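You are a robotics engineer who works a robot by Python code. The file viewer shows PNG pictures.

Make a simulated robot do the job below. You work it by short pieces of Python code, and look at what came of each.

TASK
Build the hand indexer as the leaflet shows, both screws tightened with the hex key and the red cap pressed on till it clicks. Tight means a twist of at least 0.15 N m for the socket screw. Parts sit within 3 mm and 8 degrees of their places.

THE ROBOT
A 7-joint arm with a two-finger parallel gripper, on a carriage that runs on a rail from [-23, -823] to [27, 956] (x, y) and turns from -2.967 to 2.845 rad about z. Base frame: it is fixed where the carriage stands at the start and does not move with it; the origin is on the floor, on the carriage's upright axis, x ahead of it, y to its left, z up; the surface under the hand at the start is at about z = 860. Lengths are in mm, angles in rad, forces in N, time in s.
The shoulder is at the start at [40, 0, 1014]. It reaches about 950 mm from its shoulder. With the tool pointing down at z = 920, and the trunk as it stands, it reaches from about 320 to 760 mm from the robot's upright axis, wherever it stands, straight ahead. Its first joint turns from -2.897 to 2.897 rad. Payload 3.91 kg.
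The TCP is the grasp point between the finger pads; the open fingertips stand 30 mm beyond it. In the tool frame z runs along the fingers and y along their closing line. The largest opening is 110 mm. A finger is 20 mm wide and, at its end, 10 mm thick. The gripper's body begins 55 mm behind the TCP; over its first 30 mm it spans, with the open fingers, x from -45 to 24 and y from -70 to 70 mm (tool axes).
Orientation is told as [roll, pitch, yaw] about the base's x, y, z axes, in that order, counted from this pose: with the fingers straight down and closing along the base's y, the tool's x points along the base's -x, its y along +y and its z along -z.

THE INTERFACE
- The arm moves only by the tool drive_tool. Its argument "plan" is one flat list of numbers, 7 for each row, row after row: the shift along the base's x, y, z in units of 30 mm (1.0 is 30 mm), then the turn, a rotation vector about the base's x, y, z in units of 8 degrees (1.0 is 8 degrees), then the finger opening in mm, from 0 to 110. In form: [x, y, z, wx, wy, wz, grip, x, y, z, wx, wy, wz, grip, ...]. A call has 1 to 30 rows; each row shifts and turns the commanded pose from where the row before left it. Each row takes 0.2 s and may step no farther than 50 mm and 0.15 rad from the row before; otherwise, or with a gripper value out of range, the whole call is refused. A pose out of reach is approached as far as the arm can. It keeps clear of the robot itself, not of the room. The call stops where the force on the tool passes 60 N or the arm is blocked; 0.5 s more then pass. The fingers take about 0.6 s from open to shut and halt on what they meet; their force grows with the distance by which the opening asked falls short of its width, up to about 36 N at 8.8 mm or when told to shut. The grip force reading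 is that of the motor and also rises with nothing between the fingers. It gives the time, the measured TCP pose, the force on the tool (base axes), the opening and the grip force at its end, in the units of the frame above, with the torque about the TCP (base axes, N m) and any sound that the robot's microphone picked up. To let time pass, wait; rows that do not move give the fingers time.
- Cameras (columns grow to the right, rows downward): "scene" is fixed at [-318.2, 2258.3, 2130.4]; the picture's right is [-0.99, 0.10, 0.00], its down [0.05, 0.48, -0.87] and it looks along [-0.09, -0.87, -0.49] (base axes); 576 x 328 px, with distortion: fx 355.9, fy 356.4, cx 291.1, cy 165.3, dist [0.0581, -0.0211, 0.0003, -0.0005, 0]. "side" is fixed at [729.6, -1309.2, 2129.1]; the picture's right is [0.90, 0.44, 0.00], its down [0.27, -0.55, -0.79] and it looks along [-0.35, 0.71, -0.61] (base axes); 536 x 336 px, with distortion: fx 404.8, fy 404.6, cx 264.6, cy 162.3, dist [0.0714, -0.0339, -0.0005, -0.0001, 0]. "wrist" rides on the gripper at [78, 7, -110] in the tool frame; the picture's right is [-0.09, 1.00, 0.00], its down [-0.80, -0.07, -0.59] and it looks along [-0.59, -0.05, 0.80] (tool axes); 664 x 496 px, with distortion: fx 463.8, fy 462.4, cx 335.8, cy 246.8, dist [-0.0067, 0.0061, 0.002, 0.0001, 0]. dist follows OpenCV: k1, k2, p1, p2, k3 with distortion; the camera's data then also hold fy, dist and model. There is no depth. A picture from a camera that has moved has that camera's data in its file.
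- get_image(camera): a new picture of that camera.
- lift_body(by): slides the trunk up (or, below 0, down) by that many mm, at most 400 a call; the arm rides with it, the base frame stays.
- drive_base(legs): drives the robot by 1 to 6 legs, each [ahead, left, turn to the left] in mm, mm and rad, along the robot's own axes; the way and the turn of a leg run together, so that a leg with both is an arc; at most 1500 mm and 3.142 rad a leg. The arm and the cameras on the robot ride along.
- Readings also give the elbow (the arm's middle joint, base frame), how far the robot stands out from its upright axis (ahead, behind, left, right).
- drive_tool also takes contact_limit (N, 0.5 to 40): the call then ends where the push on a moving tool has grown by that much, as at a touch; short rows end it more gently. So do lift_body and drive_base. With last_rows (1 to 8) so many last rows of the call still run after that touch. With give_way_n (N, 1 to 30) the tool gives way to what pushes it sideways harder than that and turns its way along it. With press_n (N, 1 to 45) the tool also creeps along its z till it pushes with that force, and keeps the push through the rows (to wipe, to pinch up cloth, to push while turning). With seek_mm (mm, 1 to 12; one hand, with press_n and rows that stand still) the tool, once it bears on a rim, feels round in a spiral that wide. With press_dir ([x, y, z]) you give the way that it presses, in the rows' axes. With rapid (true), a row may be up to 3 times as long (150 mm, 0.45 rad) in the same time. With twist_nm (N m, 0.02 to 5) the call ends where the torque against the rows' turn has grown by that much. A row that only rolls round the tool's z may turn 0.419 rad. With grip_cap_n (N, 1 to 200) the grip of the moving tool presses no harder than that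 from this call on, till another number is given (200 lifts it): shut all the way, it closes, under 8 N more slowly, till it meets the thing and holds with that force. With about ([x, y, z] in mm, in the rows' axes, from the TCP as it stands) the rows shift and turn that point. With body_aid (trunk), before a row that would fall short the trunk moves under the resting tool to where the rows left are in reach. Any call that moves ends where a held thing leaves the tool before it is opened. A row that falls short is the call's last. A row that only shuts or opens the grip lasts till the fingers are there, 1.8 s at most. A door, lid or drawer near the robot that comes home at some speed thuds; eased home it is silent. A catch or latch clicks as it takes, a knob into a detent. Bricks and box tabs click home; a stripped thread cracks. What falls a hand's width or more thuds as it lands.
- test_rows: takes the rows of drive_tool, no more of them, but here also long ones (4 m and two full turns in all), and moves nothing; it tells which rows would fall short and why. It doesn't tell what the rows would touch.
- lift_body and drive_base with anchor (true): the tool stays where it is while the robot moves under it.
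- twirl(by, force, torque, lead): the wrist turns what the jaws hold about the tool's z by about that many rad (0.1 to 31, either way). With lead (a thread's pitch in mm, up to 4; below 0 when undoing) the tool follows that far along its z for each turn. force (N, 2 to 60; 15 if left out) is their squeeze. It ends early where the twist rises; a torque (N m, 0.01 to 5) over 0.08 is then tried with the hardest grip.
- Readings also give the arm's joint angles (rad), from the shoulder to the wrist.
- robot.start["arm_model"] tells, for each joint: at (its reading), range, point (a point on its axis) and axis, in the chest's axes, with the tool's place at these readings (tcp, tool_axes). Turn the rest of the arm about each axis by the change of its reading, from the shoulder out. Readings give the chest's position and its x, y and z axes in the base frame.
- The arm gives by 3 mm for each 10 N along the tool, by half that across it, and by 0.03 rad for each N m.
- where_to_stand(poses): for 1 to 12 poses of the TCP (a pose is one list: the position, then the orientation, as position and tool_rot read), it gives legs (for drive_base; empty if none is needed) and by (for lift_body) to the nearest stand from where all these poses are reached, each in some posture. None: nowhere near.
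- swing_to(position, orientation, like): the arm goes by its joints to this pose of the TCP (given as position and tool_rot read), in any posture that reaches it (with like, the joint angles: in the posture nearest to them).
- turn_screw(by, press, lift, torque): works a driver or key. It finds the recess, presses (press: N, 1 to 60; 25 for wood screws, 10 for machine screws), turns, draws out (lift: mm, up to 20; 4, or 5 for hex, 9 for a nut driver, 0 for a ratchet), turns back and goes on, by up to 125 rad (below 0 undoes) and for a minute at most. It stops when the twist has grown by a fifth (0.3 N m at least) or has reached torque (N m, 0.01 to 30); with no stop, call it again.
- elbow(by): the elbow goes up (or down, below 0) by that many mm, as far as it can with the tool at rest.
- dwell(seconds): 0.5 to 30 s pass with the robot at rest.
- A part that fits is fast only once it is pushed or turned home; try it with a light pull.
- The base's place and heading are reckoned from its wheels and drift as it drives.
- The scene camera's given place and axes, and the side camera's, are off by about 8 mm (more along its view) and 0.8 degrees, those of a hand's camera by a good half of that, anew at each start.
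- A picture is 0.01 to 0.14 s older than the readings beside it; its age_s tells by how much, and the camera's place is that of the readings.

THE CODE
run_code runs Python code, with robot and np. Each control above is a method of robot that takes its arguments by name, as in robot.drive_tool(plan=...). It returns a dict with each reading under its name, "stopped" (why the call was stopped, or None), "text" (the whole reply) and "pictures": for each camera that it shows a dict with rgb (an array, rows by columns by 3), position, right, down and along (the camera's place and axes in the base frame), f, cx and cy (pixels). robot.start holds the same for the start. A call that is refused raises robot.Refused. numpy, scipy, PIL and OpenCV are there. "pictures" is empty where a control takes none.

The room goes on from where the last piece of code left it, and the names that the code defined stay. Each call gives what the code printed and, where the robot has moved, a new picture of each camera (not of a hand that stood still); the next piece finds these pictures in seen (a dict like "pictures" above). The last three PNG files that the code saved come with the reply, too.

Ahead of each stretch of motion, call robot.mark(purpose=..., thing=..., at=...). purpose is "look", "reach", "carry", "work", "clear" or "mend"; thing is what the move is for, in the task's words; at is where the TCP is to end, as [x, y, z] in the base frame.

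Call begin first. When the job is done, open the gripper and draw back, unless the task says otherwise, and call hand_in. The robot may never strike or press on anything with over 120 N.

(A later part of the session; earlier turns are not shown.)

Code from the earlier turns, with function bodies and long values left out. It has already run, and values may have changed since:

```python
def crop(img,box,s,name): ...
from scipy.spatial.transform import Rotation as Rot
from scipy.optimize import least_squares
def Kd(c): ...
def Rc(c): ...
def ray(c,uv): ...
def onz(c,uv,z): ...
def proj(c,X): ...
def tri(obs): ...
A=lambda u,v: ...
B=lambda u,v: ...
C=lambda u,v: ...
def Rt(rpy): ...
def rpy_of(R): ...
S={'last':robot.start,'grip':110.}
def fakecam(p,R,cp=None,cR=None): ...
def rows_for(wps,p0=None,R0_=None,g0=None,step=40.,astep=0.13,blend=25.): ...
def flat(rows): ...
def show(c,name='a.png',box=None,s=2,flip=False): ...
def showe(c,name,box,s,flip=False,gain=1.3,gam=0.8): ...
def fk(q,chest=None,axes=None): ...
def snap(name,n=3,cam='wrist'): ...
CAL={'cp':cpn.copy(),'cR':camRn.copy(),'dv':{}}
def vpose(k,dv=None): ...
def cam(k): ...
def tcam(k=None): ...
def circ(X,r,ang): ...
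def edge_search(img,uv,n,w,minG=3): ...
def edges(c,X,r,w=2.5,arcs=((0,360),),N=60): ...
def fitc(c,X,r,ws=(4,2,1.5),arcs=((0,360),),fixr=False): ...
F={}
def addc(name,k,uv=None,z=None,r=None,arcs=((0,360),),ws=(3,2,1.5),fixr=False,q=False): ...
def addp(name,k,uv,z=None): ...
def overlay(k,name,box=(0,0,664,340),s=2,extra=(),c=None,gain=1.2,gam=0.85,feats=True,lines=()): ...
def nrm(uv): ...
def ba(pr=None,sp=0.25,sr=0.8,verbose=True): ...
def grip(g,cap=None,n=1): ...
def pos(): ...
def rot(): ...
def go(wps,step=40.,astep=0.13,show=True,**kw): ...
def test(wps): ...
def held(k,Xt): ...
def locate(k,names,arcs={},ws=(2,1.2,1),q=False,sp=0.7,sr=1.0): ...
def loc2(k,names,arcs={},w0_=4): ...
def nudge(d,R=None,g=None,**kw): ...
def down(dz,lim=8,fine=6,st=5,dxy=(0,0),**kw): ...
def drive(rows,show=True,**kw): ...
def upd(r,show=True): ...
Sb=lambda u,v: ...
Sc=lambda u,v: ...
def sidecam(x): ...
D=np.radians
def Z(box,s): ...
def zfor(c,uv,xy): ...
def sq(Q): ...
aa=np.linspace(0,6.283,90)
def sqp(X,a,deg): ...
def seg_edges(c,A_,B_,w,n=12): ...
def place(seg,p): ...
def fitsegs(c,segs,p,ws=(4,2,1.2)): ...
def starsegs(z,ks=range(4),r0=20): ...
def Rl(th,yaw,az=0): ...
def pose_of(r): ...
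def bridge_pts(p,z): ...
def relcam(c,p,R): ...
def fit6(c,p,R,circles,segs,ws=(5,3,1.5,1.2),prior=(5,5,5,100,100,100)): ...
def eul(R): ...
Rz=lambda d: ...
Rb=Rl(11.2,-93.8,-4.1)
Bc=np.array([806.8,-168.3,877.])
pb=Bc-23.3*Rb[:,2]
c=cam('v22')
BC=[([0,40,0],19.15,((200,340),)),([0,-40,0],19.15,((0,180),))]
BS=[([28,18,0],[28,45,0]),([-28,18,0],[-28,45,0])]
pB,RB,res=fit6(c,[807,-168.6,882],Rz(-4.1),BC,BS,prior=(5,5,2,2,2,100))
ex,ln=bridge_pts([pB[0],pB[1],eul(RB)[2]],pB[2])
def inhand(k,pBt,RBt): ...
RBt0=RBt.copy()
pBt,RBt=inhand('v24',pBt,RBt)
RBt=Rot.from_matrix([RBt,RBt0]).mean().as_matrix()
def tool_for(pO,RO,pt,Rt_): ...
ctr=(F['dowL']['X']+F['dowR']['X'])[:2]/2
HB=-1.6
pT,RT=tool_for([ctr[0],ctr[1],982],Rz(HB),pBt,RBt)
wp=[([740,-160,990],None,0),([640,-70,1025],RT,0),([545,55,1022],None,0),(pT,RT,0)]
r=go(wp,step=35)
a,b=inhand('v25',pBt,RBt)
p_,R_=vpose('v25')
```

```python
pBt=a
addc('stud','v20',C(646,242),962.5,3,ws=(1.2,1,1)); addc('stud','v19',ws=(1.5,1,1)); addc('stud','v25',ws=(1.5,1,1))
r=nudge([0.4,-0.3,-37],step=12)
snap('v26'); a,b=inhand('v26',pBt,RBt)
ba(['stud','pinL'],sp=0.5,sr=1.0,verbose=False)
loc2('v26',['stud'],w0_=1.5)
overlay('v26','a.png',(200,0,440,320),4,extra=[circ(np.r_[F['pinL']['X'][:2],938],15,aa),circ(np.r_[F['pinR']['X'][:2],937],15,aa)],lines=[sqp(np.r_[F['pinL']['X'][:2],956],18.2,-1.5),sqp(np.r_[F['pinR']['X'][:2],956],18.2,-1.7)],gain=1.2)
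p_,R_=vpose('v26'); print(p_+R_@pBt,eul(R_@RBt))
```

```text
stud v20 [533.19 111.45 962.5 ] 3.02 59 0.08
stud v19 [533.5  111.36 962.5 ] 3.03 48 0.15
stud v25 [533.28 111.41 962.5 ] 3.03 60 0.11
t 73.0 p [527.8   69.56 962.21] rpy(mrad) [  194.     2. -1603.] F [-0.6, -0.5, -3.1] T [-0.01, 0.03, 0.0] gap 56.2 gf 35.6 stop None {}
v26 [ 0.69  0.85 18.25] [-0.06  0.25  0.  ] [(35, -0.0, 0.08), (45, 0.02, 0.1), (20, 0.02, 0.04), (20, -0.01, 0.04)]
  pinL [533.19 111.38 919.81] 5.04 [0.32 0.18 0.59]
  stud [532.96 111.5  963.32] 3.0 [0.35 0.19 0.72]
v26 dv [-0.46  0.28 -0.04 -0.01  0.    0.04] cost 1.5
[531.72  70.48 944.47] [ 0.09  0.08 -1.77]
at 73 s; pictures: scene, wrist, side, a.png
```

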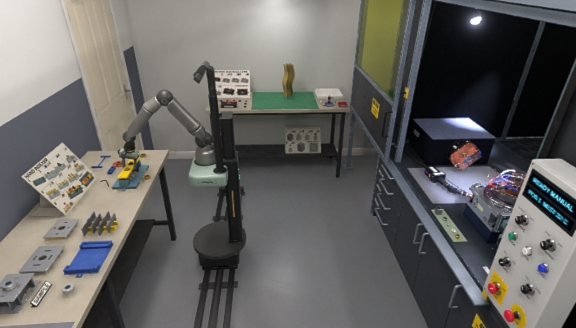

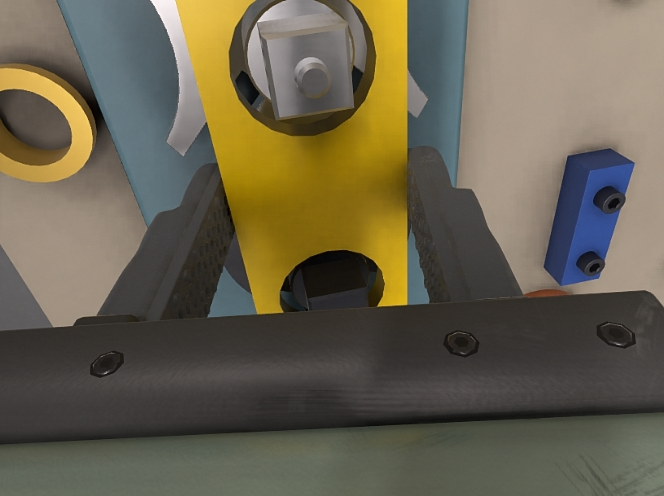

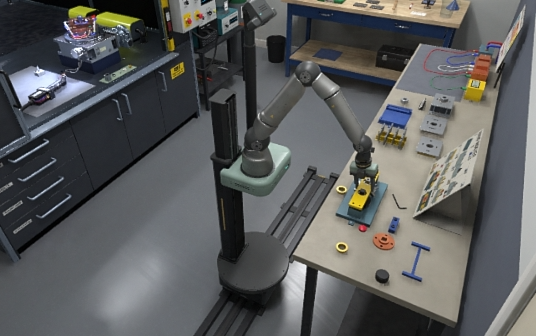

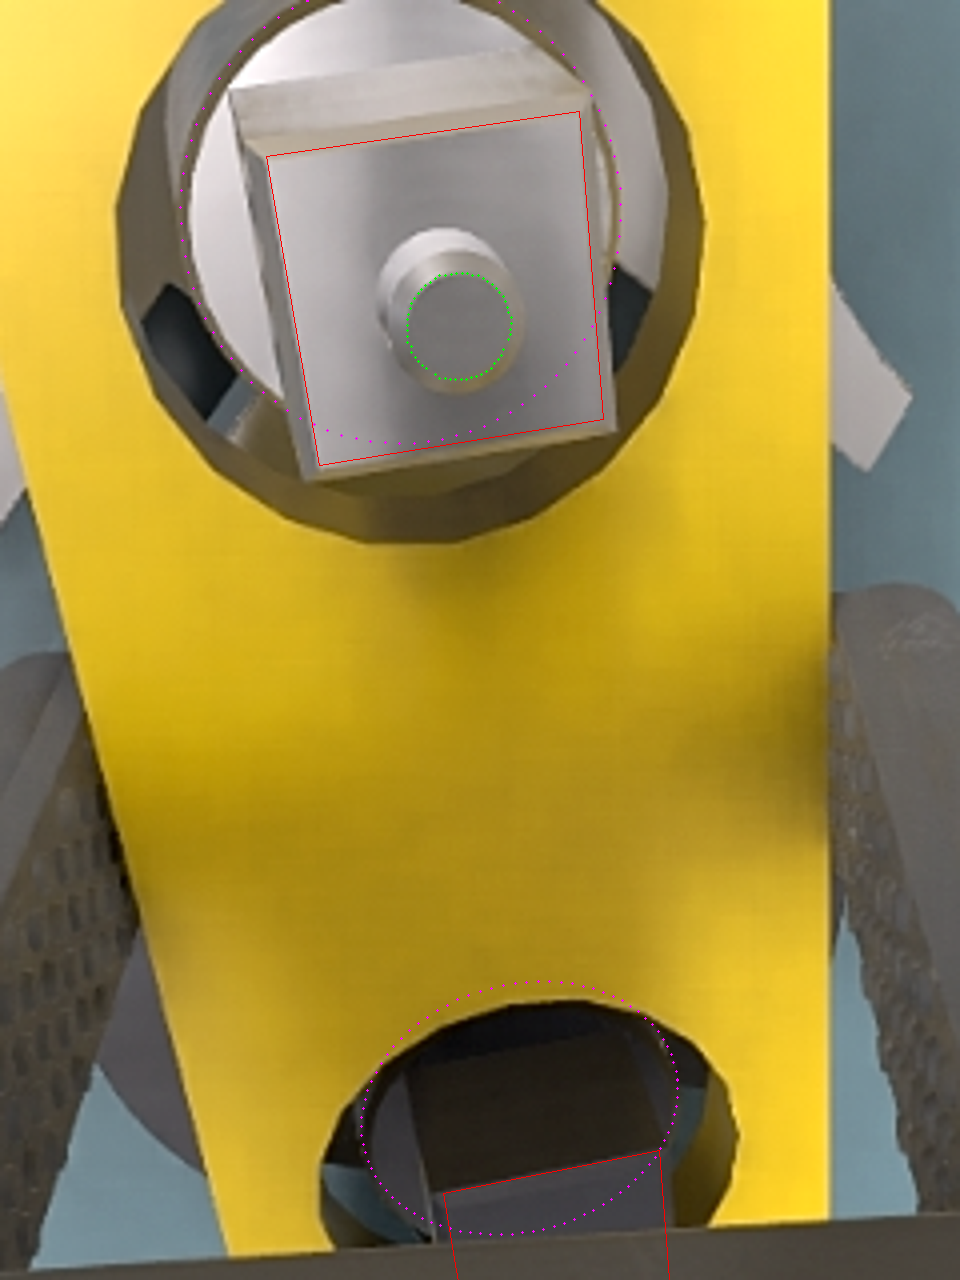

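```python
def line_fit(c,A_,B_,ws=(3,1.5,1.2),n=30):
    A_=np.array(A_,float);B_=np.array(B_,float)
    for w in ws:
        Q=onz(c,seg_edges(c,A_,B_,w,n),A_[2]); d=(B_-A_)/np.linalg.norm(B_-A_); nn=np.array([-d[1],d[0],0]); t=(Q-A_)@d/np.linalg.norm(B_-A_); e=(Q-A_)@nn
        o=least_squares(lambda p:p[0]*(1-t)+p[1]*t-e,[0,0],loss='soft_l1',f_scale=0.1); A_=A_+o.x[0]*nn;B_=B_+o.x[1]*nn
    return A_,B_,round(np.degrees(np.arctan2(*(B_-A_)[1::-1])),2),round(np.std(o.fun),2)
e0=lambda y:[602.6+(y+73.5)*0.0265,y,879]
for k,a_,b_ in [('v1',-70,210),('v8',-70,150),('v25',40,150),('v26',35,140)]: print(k,line_fit(cam(k),e0(a_),e0(b_)))
print(F['dowL']['X'],F['dowR']['X'],S['cp'],1000*rpy_of(S['cR']))
```

```text
v1 (array([601.07, -69.96, 879.  ]), array([608.83, 210.03, 879.  ]), np.float64(88.41), np.float64(0.24))
v8 (array([602.67, -70.  , 879.  ]), array([608.87, 149.99, 879.  ]), np.float64(88.39), np.float64(0.05))
v25 (array([605.71,  40.  , 879.  ]), array([608.75, 149.99, 879.  ]), np.float64(88.41), np.float64(0.08))
v26 (array([605.46,  35.  , 879.  ]), array([608.38, 140.  , 879.  ]), np.float64(88.41), np.float64(0.07))
[520.65 193.81 930.24] [543.72 -50.8  930.65] [528.09  70.56 962.63] [  195.54     0.76 -1599.52]
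at 73 s; pictures: none, as the robot has not moved
```

```python
rows=[[0.3/30,0.7/30,-1/30,0,0,0.14/8,0]]+[[0,0,-1.2/30,0,0,0,0]]*12
r=drive(rows,contact_limit=6)
snap('v27'); a,b=inhand('v27',pBt,RBt); loc2('v27',['stud'],w0_=1.5)
p_,R_=vpose('v27'); print(p_+R_@a,eul(R_@b))
```

```text
t 76.2 p [528.06  70.31 949.2 ] rpy(mrad) [  194.     2. -1603.] F [0.2, 0.1, -2.3] T [0.12, 0.01, 0.03] gap 56.2 gf 35.8 stop stopped in row 13: the force on the tool changed by as much as was asked; the commanded pose now lies on the row's line, as far along as the tool got {}
v27 [ 0.47  0.81 18.54] [-0.14  0.39 -0.  ] [(18, 0.0, 0.2), (45, 0.02, 0.09), (18, 0.01, 0.01), (20, -0.01, 0.04)]
v27 dv [-0.15  0.23 -0.02 -0.02 -0.    0.02] cost 0.9
[532.28  70.91 931.14] [ 0.37  0.01 -1.77]
at 76 s; pictures: scene, wrist, side
```

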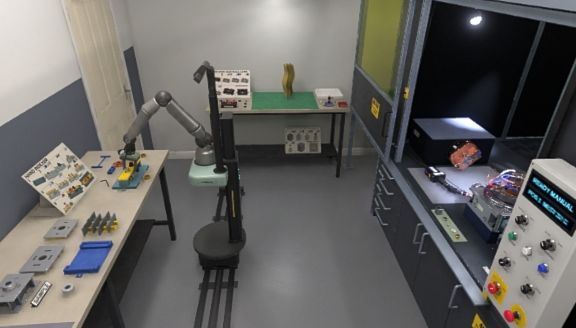

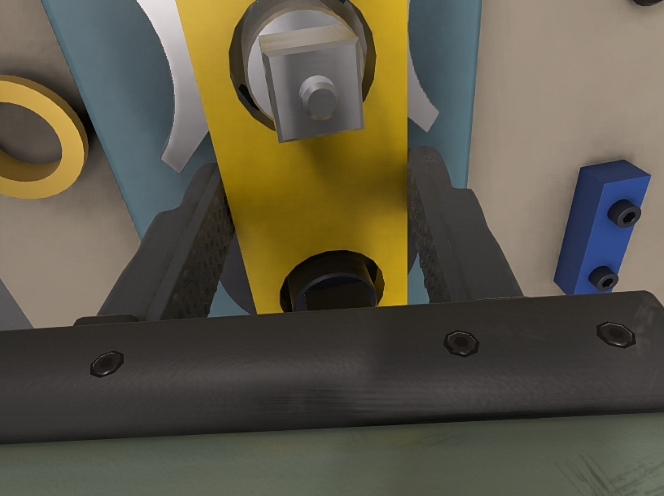

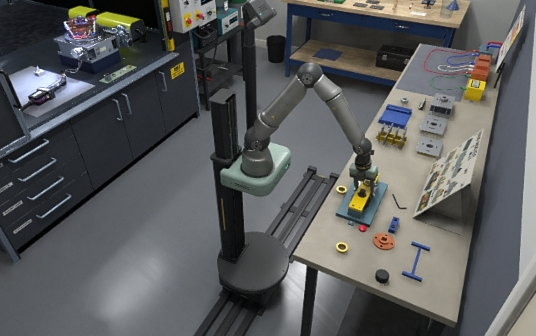

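```python
def far_arc(k,X,half=85):
    d=np.array(X)-cam(k)['position']; a=np.degrees(np.arctan2(d[1],d[0])); return ((a-half,a+half),)
s1,_=tri([(cam('v0'),C(870,484)),(cam('v1'),C(449,421)),(cam('v26'),(594,265)),(cam('v25'),(558,234))]); print(s1,_)
s2,_=tri([(cam('v0'),C(956,479)),(cam('v1'),C(533,416)),(cam('v26'),(613,202)),(cam('v25'),(573,174)),(cam('v8'),C(624,493))]); print(s2,_)
ex=[circ(s,6.5,aa[::3]) for s in (s1,s2)]+[circ(s-[0,0,8],6.5,aa[::3]) for s in (s1,s2)]
overlay('v26','a.png',(540,140,650,295),8,extra=ex,gain=1.8)
overlay('v8','b.png',(270,190,360,270),12,extra=ex,gain=1.8)
overlay('v8','c.png',(480,100,664,260),7,gain=2.0)
```

```text
[689.38 -44.63 885.87] [array([ 0.1, -0.1]), array([-0.1,  0.5]), array([-0.8,  0.2]), array([ 0.1, -0.3])]
[689.95  -0.5  886.81] [array([0.1, 0.3]), array([-0.2,  0.7]), array([-0.6, -0.1]), array([-1.1,  0.3]), array([ 0.7, -0.4])]
at 76 s; pictures: a.png, b.png, c.png
```

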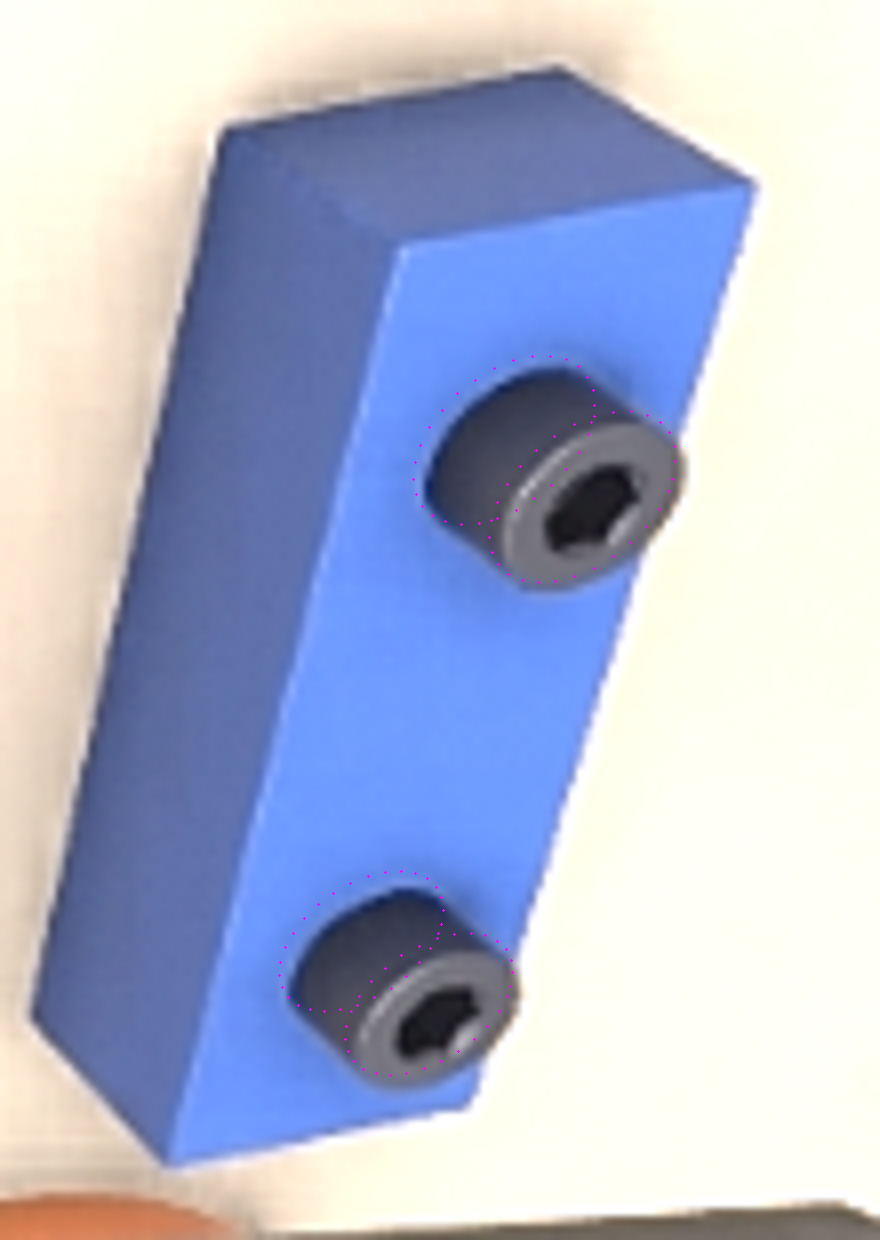

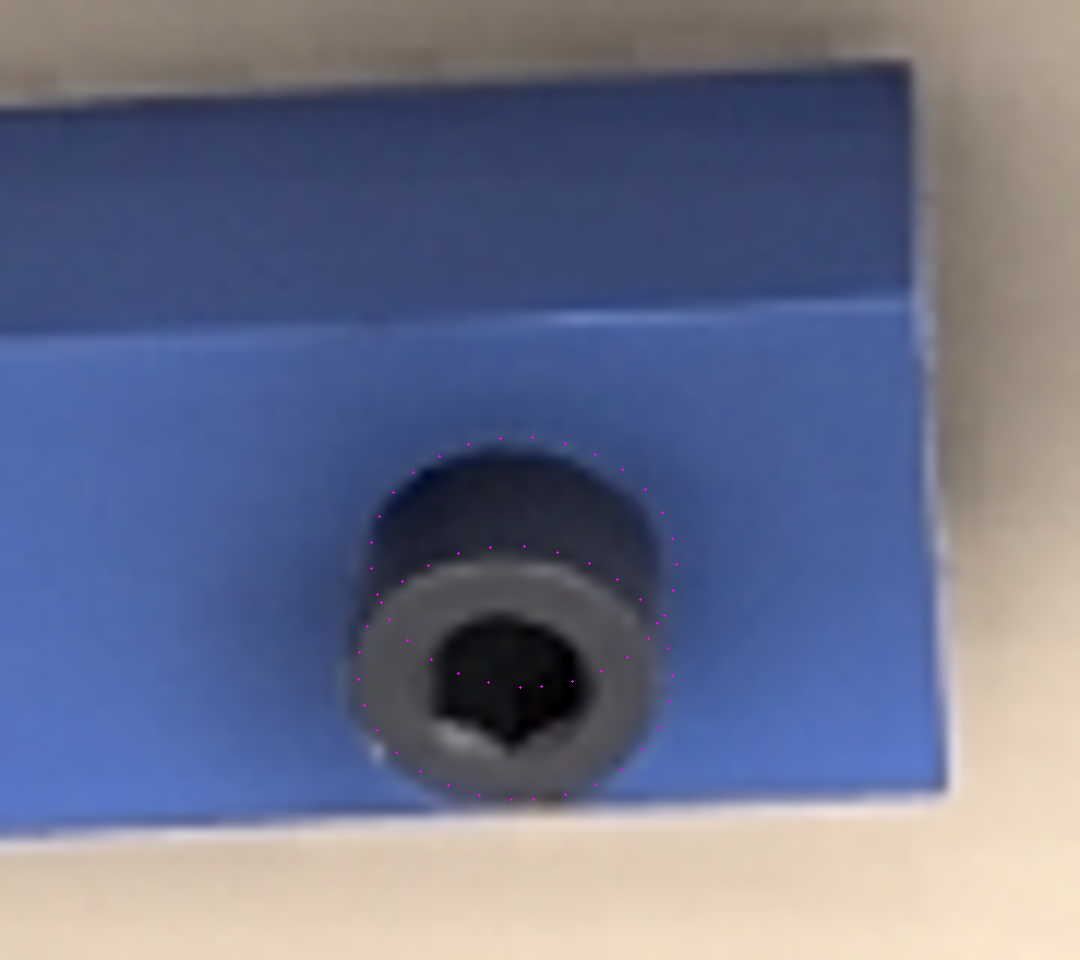

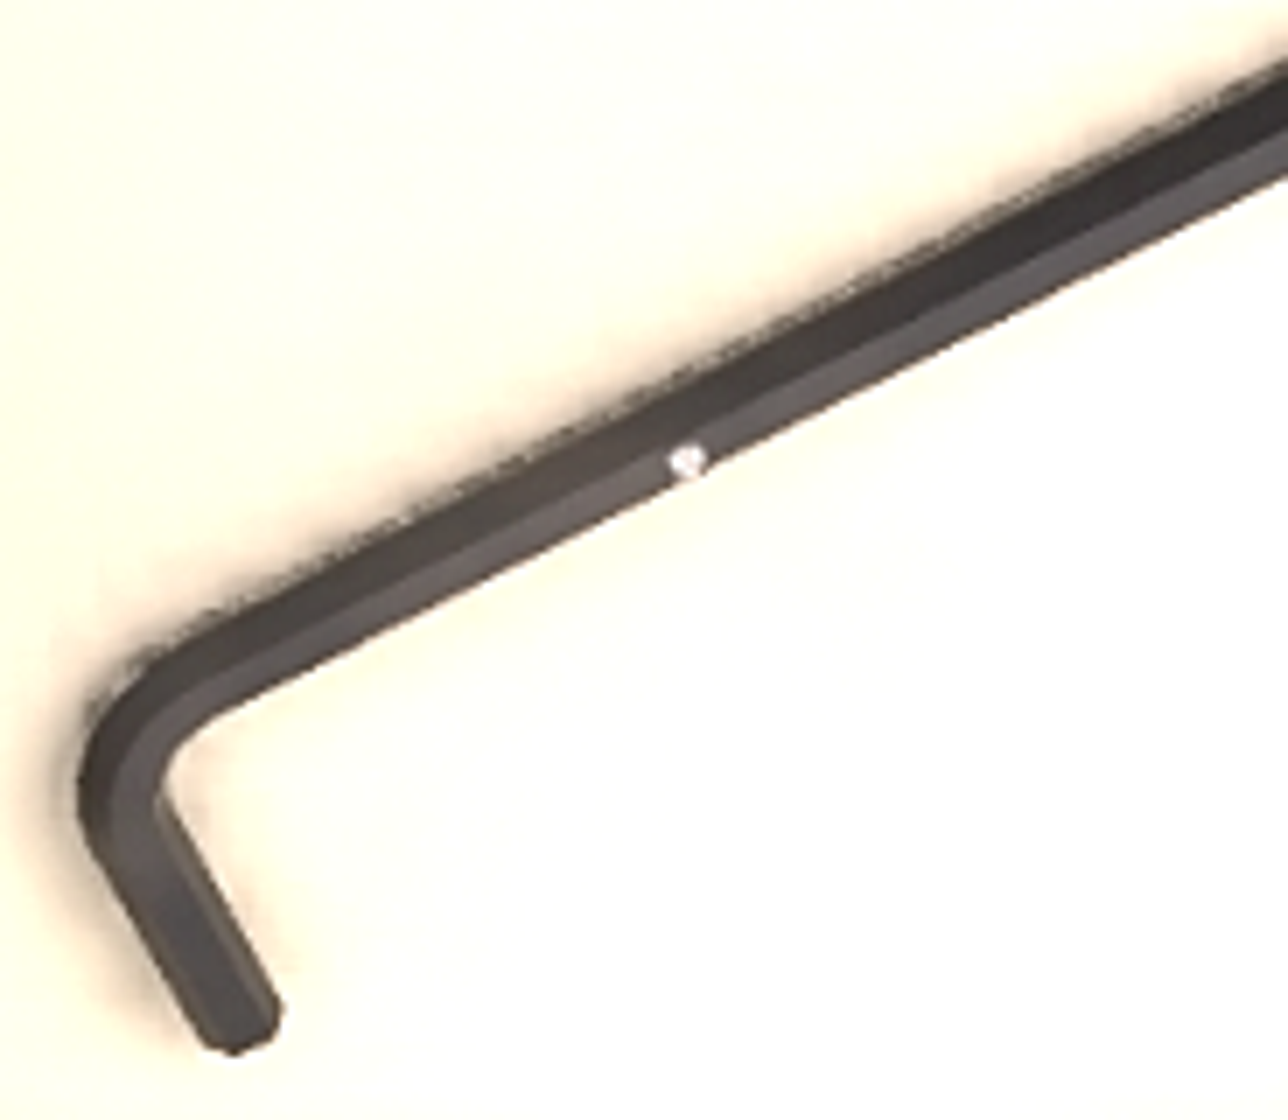

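```python
robot.mark(purpose='clear',thing='yellow bridge',at=[520,71,1000])
grip(68)
robot.mark(purpose='reach',thing='socket screw',at=[689.6,-44.7,909.5])
zt=S['cR'][:,2]
r=go([(S['cp']-32*zt,None,68),([535,65,1020],Rl(10,-86),66),([675,-35,1000],[0,0.002,D(-6)],34),([689.6,-44.7,950],[0,0.002,0],28)],astep=0.14)
snap('v28'); loc2('v28',['dotL','dotB'],w0_=3); c=cam('v28')
for s in (s1,s2): print(fitc(c,[s[0],s[1],885.8],6.4,ws=(3,1.5,1.2))[:2])
overlay('v28','a.png',extra=ex,gain=1.6)
```

```text
t 76.8 p [527.99  71.09 949.25] rpy(mrad) [  194.     2. -1602.] F [-0.2, 0.1, 0.0] T [-0.03, -0.01, -0.02] gap 68.3 gf 0.1 stop None {'mean force': [-0.32, 0.24, -1.0]}
t 80.7 p [688.7  -45.55 949.29] rpy(mrad) [-2.  5. -4.] F [-0.4, 0.3, -0.5] T [0.0, 0.01, 0.0] gap 28.3 gf 0.0 stop None {}
v28 dv [ 0.3  -0.12  0.01 -0.   -0.03  0.11] cost 1.6
(array([689.49, -45.12, 885.8 ]), np.float64(6.504433144306036))
(array([690.78,  -0.73, 885.8 ]), np.float64(6.4535358161884515))
at 81 s; pictures: scene, wrist, side, a.png
```

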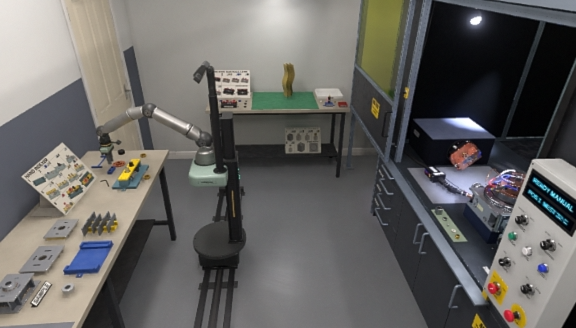

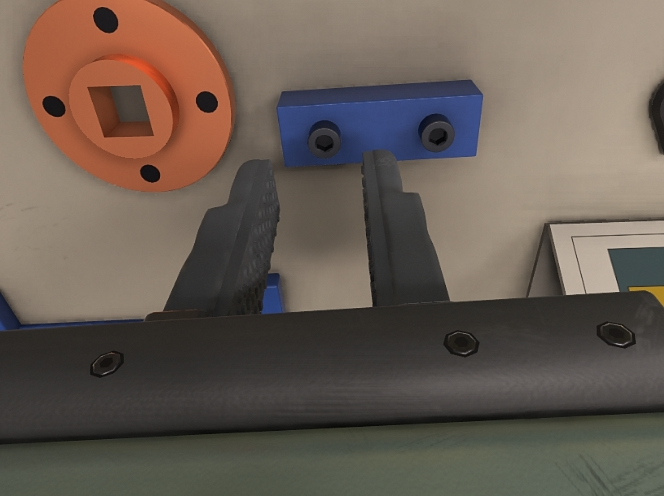

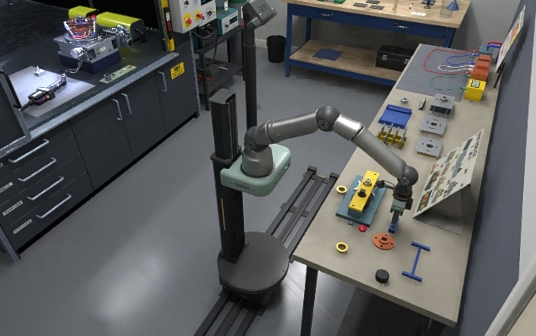

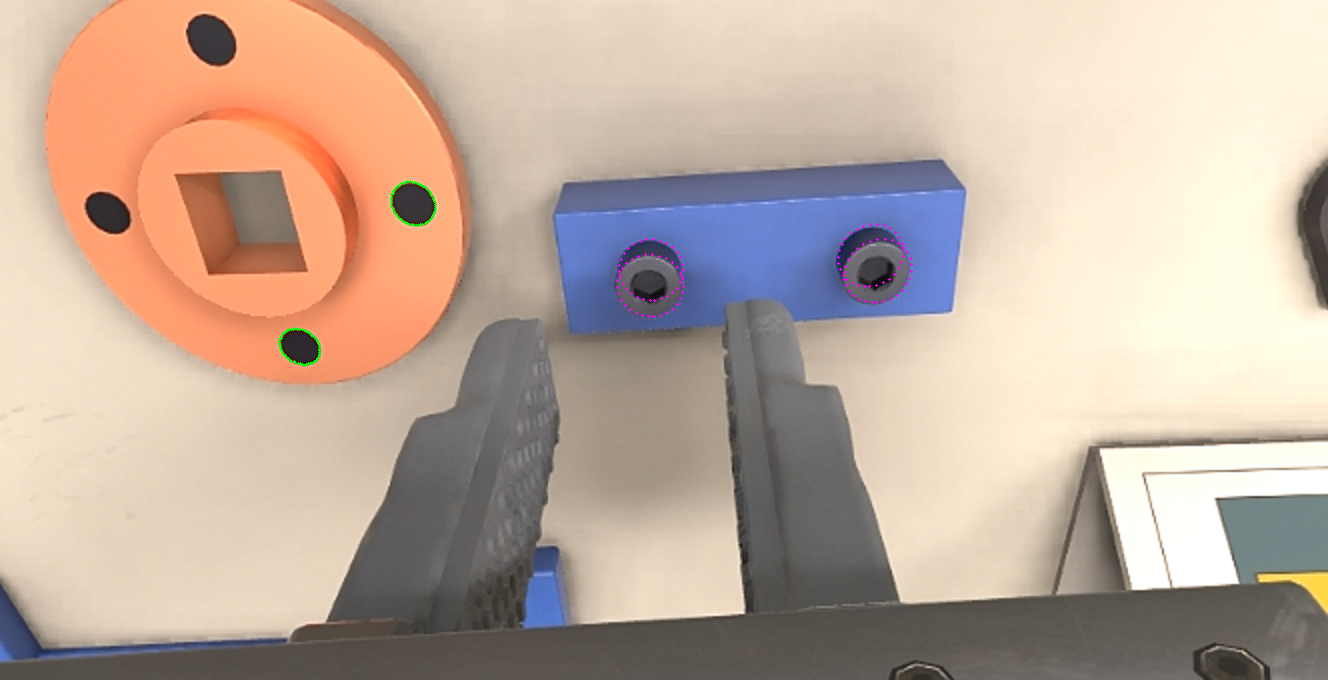

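```python
r=go([([689.8,-44.9,910.2],[0.001,0,0],23)],step=20)
snap('v29'); loc2('v29',['dotL','dotB','dotF'],w0_=3); c=cam('v29')
X=fitc(c,[689.5,-45.1,885.8],6.45,ws=(3,1.5,1.2))[:2]; p_,R_=vpose('v29'); print(X,R_.T@(X[0]-p_))
overlay('v29','a.png',(240,110,420,240),6,extra=[circ(X[0],6.5,aa[::3]),circ(X[0]-[0,0,8],6.5,aa[::3])],gain=1.8)
```

```text
t 81.8 p [688.5  -46.28 910.72] rpy(mrad) [-3. -2. -5.] F [1.0, -0.2, -0.7] T [-0.03, -0.02, -0.01] gap 23.5 gf 0.1 stop None {}
v29 dv [ 0.28  0.41  0.49 -0.13  0.54  0.68] cost 8.6
(array([689.31, -45.25, 885.8 ]), np.float64(6.314886487321158)) [-0.5   0.71 25.41]
at 82 s; pictures: scene, wrist, side, a.png
```

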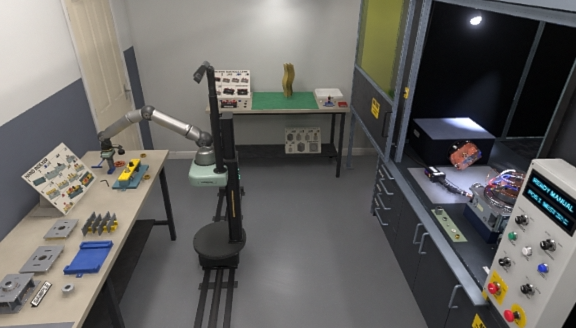

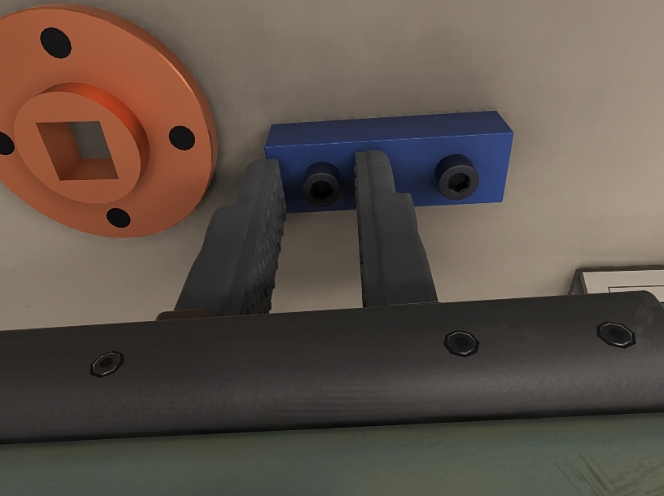

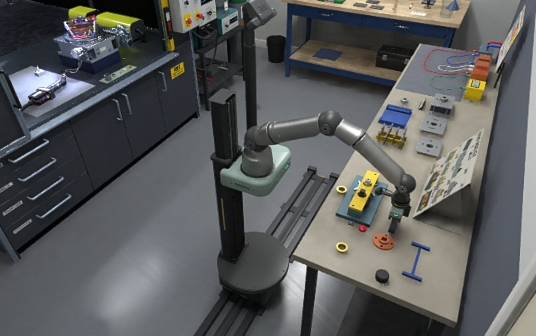

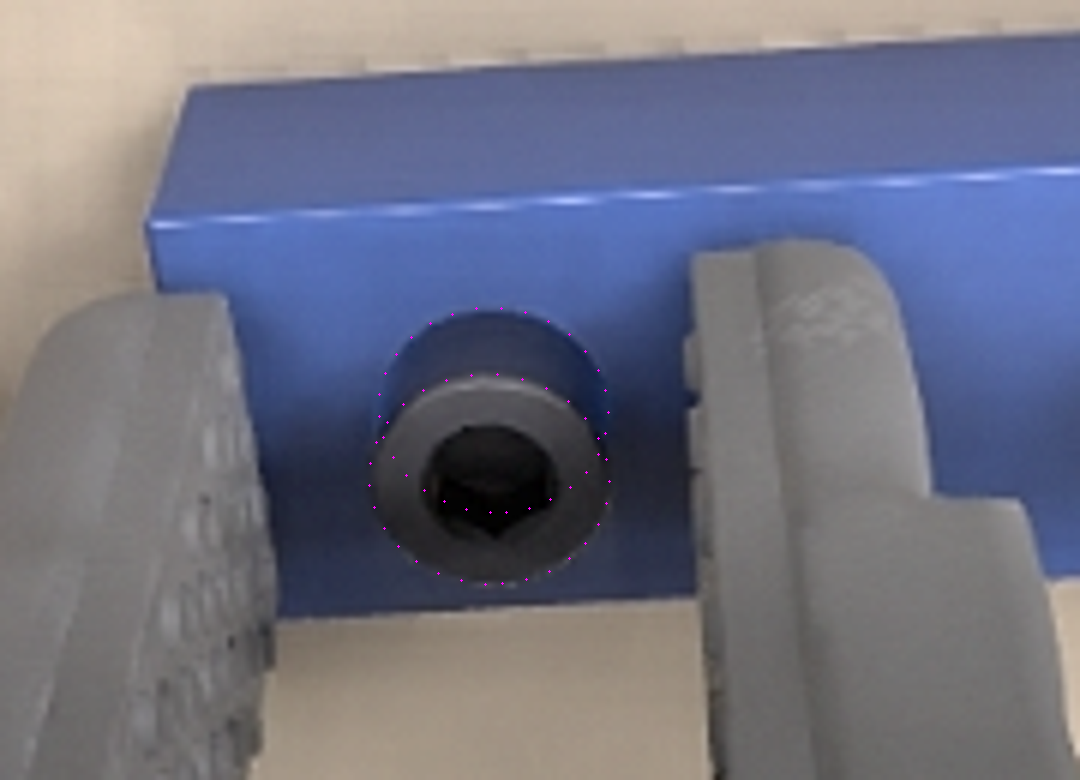

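```python
r=drive([[0.5/30,0.7/30,-1.6/30,0,0,0,19],[0,0,0,0,0,0,0]],grip_cap_n=25); zg=pos()[2]
snap('v30'); print(fitc(tcam('v30'),[0,0,23.9],6.4,ws=(3,1.5,1.2))[:2])
robot.mark(purpose='carry',thing='socket screw',at=[516.8,-50.1,969])
p=S['cp'].copy()
rows=[[0,0,6/30,0,0,0,0],[0,0,12/30,0,0,0,0]]+rows_for([(p+[0,0,50],None,0),([640,-47,1005],None,0),([535,-50,1010],None,0),([516.8,-50.1,1003],[0.002,0.002,0],0)],p+[0,0,18],S['cR'],step=35)
r=drive(rows)
snap('v31'); overlay('v31','a.png',extra=[F[n]['X'] for n in ('dowR','holeR','stud','dotF','dotR')]+[circ(F['holeR']['X']+[0,0,10],4.5,aa[::3])],gain=1.3)
overlay('v31','b.png',(280,90,370,220),8,c=tcam('v31'),extra=[circ([0,0,23.9],6.5,aa[::3]),circ([0,0,31.9],6.5,aa[::3]),circ([0,0,47.9],4,aa[::3])],gain=1.6)
```

```text
t 82.8 p [689.64 -44.94 910.3 ] rpy(mrad) [-1. -4. -6.] F [0.5, 1.0, 2.3] T [0.08, 0.03, -0.01] gap 11.7 gf 21.4 stop None {}
(array([ 0.48, -0.4 , 23.9 ]), np.float64(6.2818118551882645))
t 85.5 p [ 517.48  -49.91 1004.08] rpy(mrad) [-1.  2. -6.] F [-0.5, 0.5, 0.9] T [-0.01, -0.01, 0.0] gap 11.7 gf 21.2 stop None {}
at 85 s; pictures: scene, wrist, side, a.png, b.png
```

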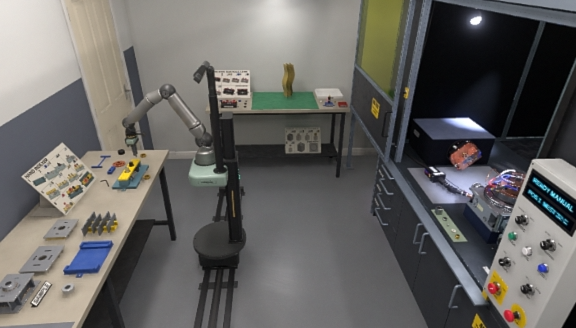

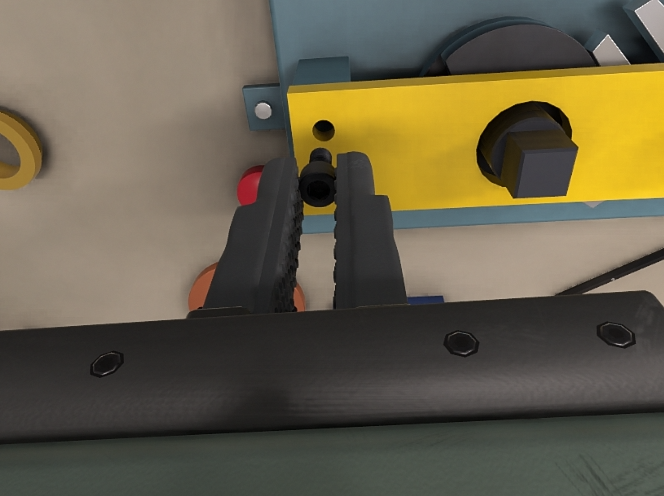

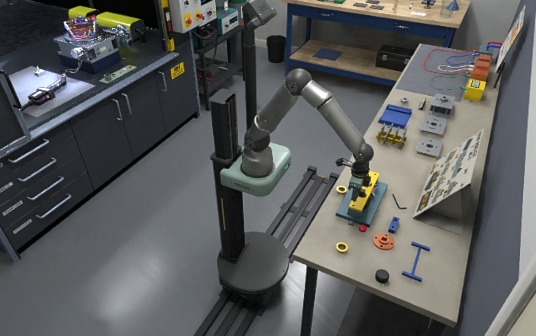

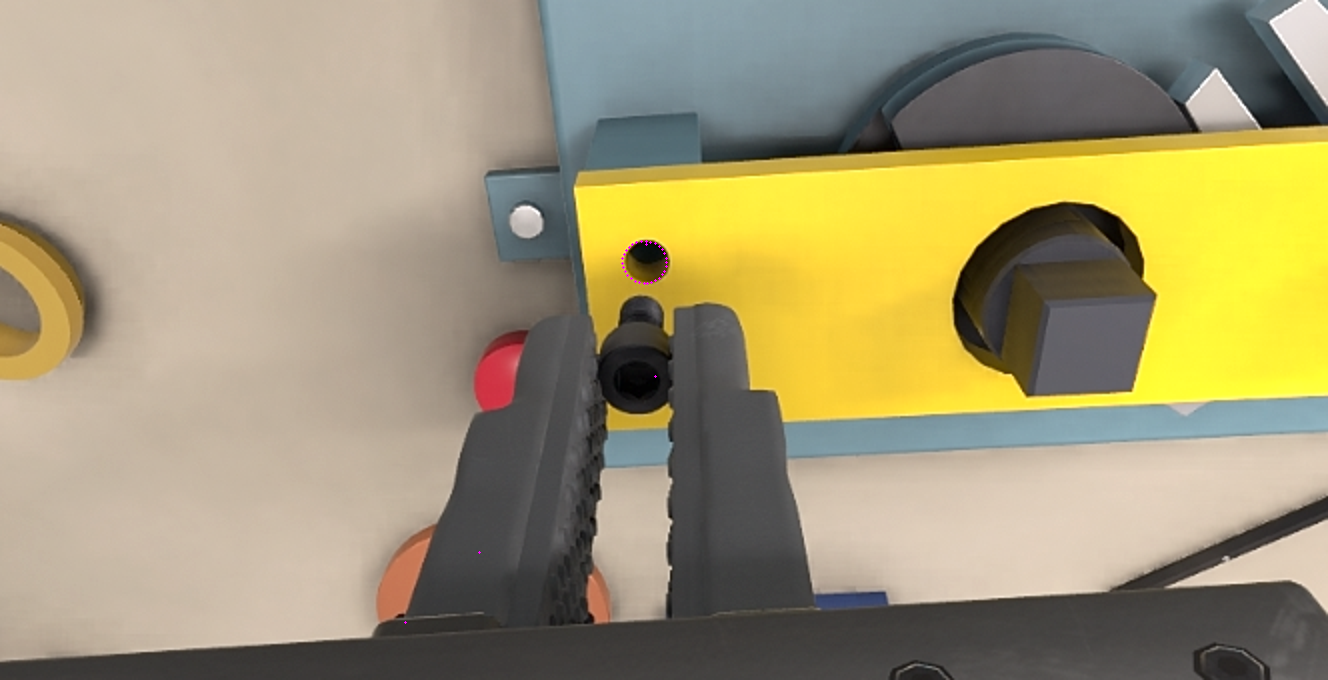

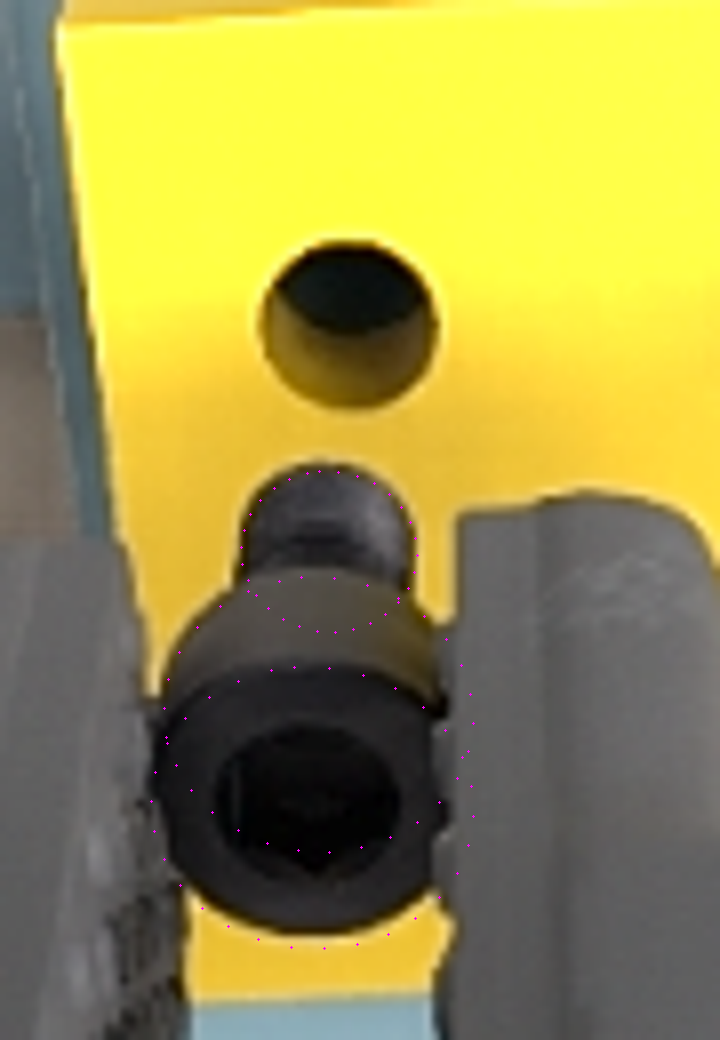

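```python
addc('bholeR','v31',C(646,262),931.4,4.5,ws=(2,1.2,1))
addc('boltR','v31',C(526,222),869,4.6,ws=(2,1.2,1)); addc('boltR','v0',C(783,169),ws=(1.5,1,1))
ba(['boltR','holeR'],sp=0.6,sr=1.0,verbose=False); addc('bholeR','v31',ws=(2,1.2,1)); print(CAL['dv']['v31'])
hR=fitc(cam('v31'),F['bholeR']['X'],4.5,ws=(2,1.2,1))[0]; F['bholeR']['X']=hR
tip=[0.35,-0.2,48.2]; print(held('v31',tip),hR)
r=go([([517.0,-50.0,982],[0.003,0.002,0],0)],step=15)
snap('v32'); loc2('v32',['boltR'],w0_=2); h=held('v32',tip); e=hR-h; print(h,e)
overlay('v32','a.png',(280,90,370,220),8,extra=[circ(hR,4.5,aa[::3])],gain=1.4)
```

```text
bholeR v31 [516.55 -49.63 931.4 ] 4.55 60 0.11
boltR v31 [527.31 -84.85 869.  ] 4.42 56 0.16
boltR v0 [527.51 -85.48 869.  ] 4.35 60 0.15
  holeR [516.77 -50.11 921.31] 4.27 [0.3  0.23 0.58]
  boltR [528.12 -85.31 866.72] 4.44 [0.83 0.3  2.45]
bholeR v31 [516.64 -49.65 931.4 ] 4.55 60 0.11
[ 0.1  -0.    0.02  0.   -0.03  0.01]
[517.13 -50.17 955.9 ] [516.64 -49.65 931.4 ]
t 86.5 p [516.94 -50.48 982.42] rpy(mrad) [-1.  3. -5.] F [-0.2, -0.1, 0.4] T [0.01, 0.01, 0.0] gap 11.8 gf 20.4 stop None {}
v32 dv [ 0.34 -0.4   0.08 -0.11 -0.09  0.02] cost 2.4
[516.79 -51.14 934.3 ] [-0.15  1.5  -2.9 ]
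at 87 s; pictures: scene, wrist, side, a.png
```

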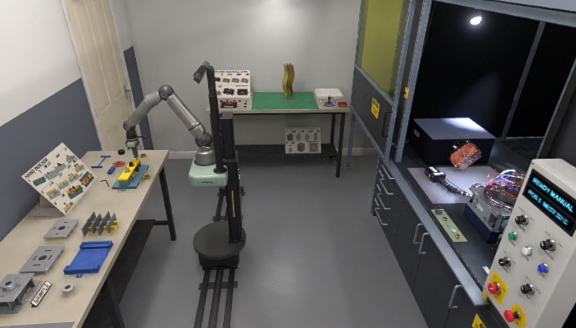

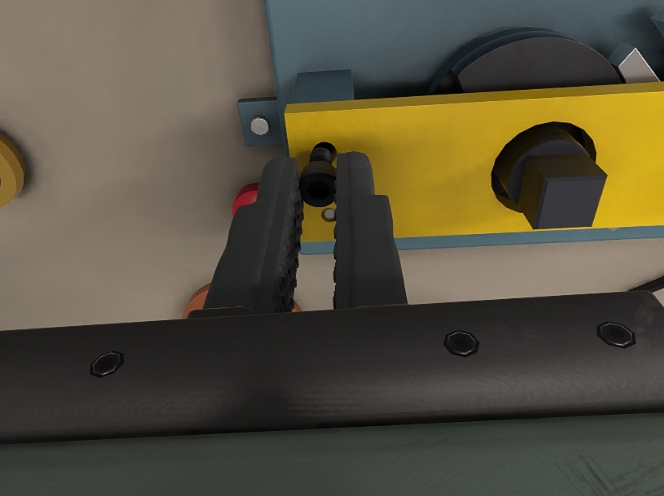

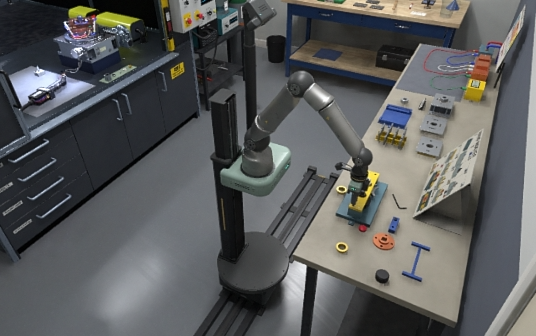

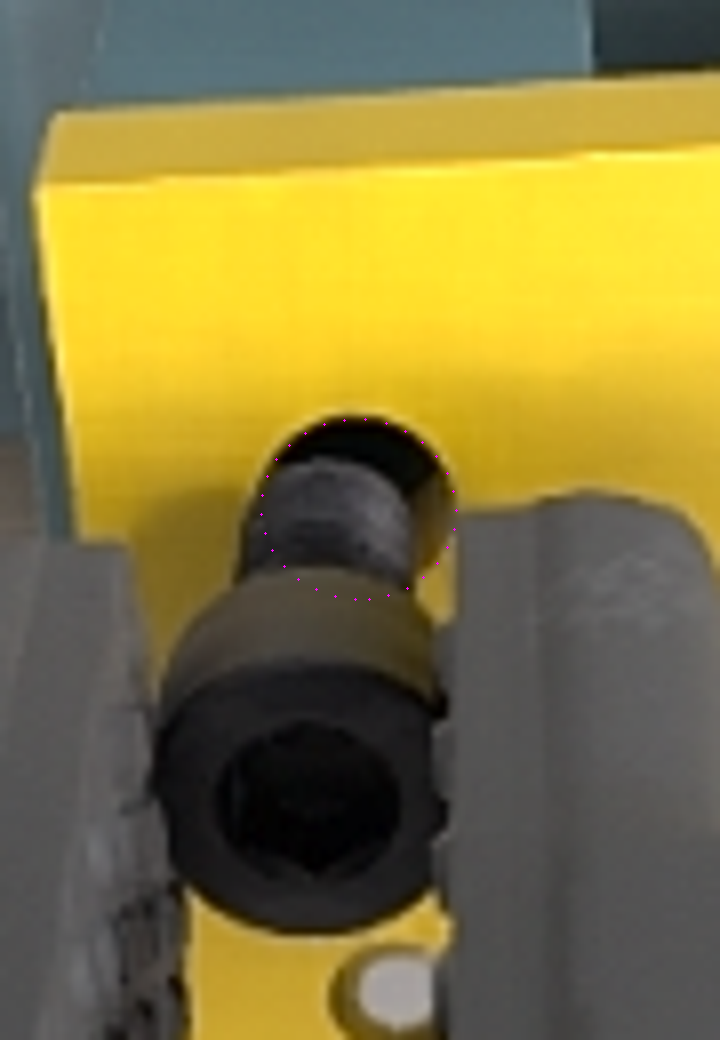

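```python
rows=[[-0.2/30,1.2/30,-0.8/30,0,0,0,0]]+[[0,0,-1.2/30,0,0,0,0]]*13
r=drive(rows,contact_limit=4); print(r['text'])
snap('v33'); loc2('v33',['boltR'],w0_=2); h=held('v33',tip); print(h,S['cp'])
overlay('v33','a.png',(280,90,370,220),8,c=tcam('v33'),feats=False,extra=[circ([0.35,-0.2,23.9],6.5,aa[::3]),circ([0.35,-0.2,31.9],6.5,aa[::3])],gain=1.6)
```

```text
t 90.0 p [517.11 -50.48 967.71] rpy(mrad) [-2. -1. -6.] F [0.5, 1.0, 0.5] T [0.0, 0.01, -0.03] gap 11.8 gf 20.6 stop stopped in row 14: the force on the tool changed by as much as was asked; the commanded pose now lies on the row's line, as far along as the tool got {}
time: 90.0
position: [518.0, -51.0, 967.5]
tool_rot: [-0.003, -0.002, -0.006]
force: [0.5, 1.0, 0.5]
ft_torque: [0.0, 0.01, -0.03]
finger_gap: 11.8
grasp_force: 20.6
joint angles: [0.106, 0.483, 0.002, 1.923, -0.003, 0.735, -0.096]
elbow: [248.4, -21.3, 1413.1]
joints allow a turn about the tool's z of: [4.014, -3.84]
trunk travel left (down, up): [-540.0, 50.0]
robot x, y, heading: [0.5, -3.1, 0.004]
stands out: [567.0, 209.0, 1169.0, 1036.0]
chest position: [1.1, 0.2, 1095.4]
chest axes: [[1.0, 0.0, 0.0], [0.0, 1.0, 0.0], [0.0, 0.0, 1.0]]
stopped in row 14: the force on the tool changed by as much as was asked; the commanded pose now lies on the row's line, as far along as the tool got
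v33 dv [-0.06  0.85 -0.08  0.19  0.02  0.01] cost 3.9
[516.74 -49.91 919.43] [516.8  -48.8  967.71]
at 90 s; pictures: scene, wrist, side, a.png
```

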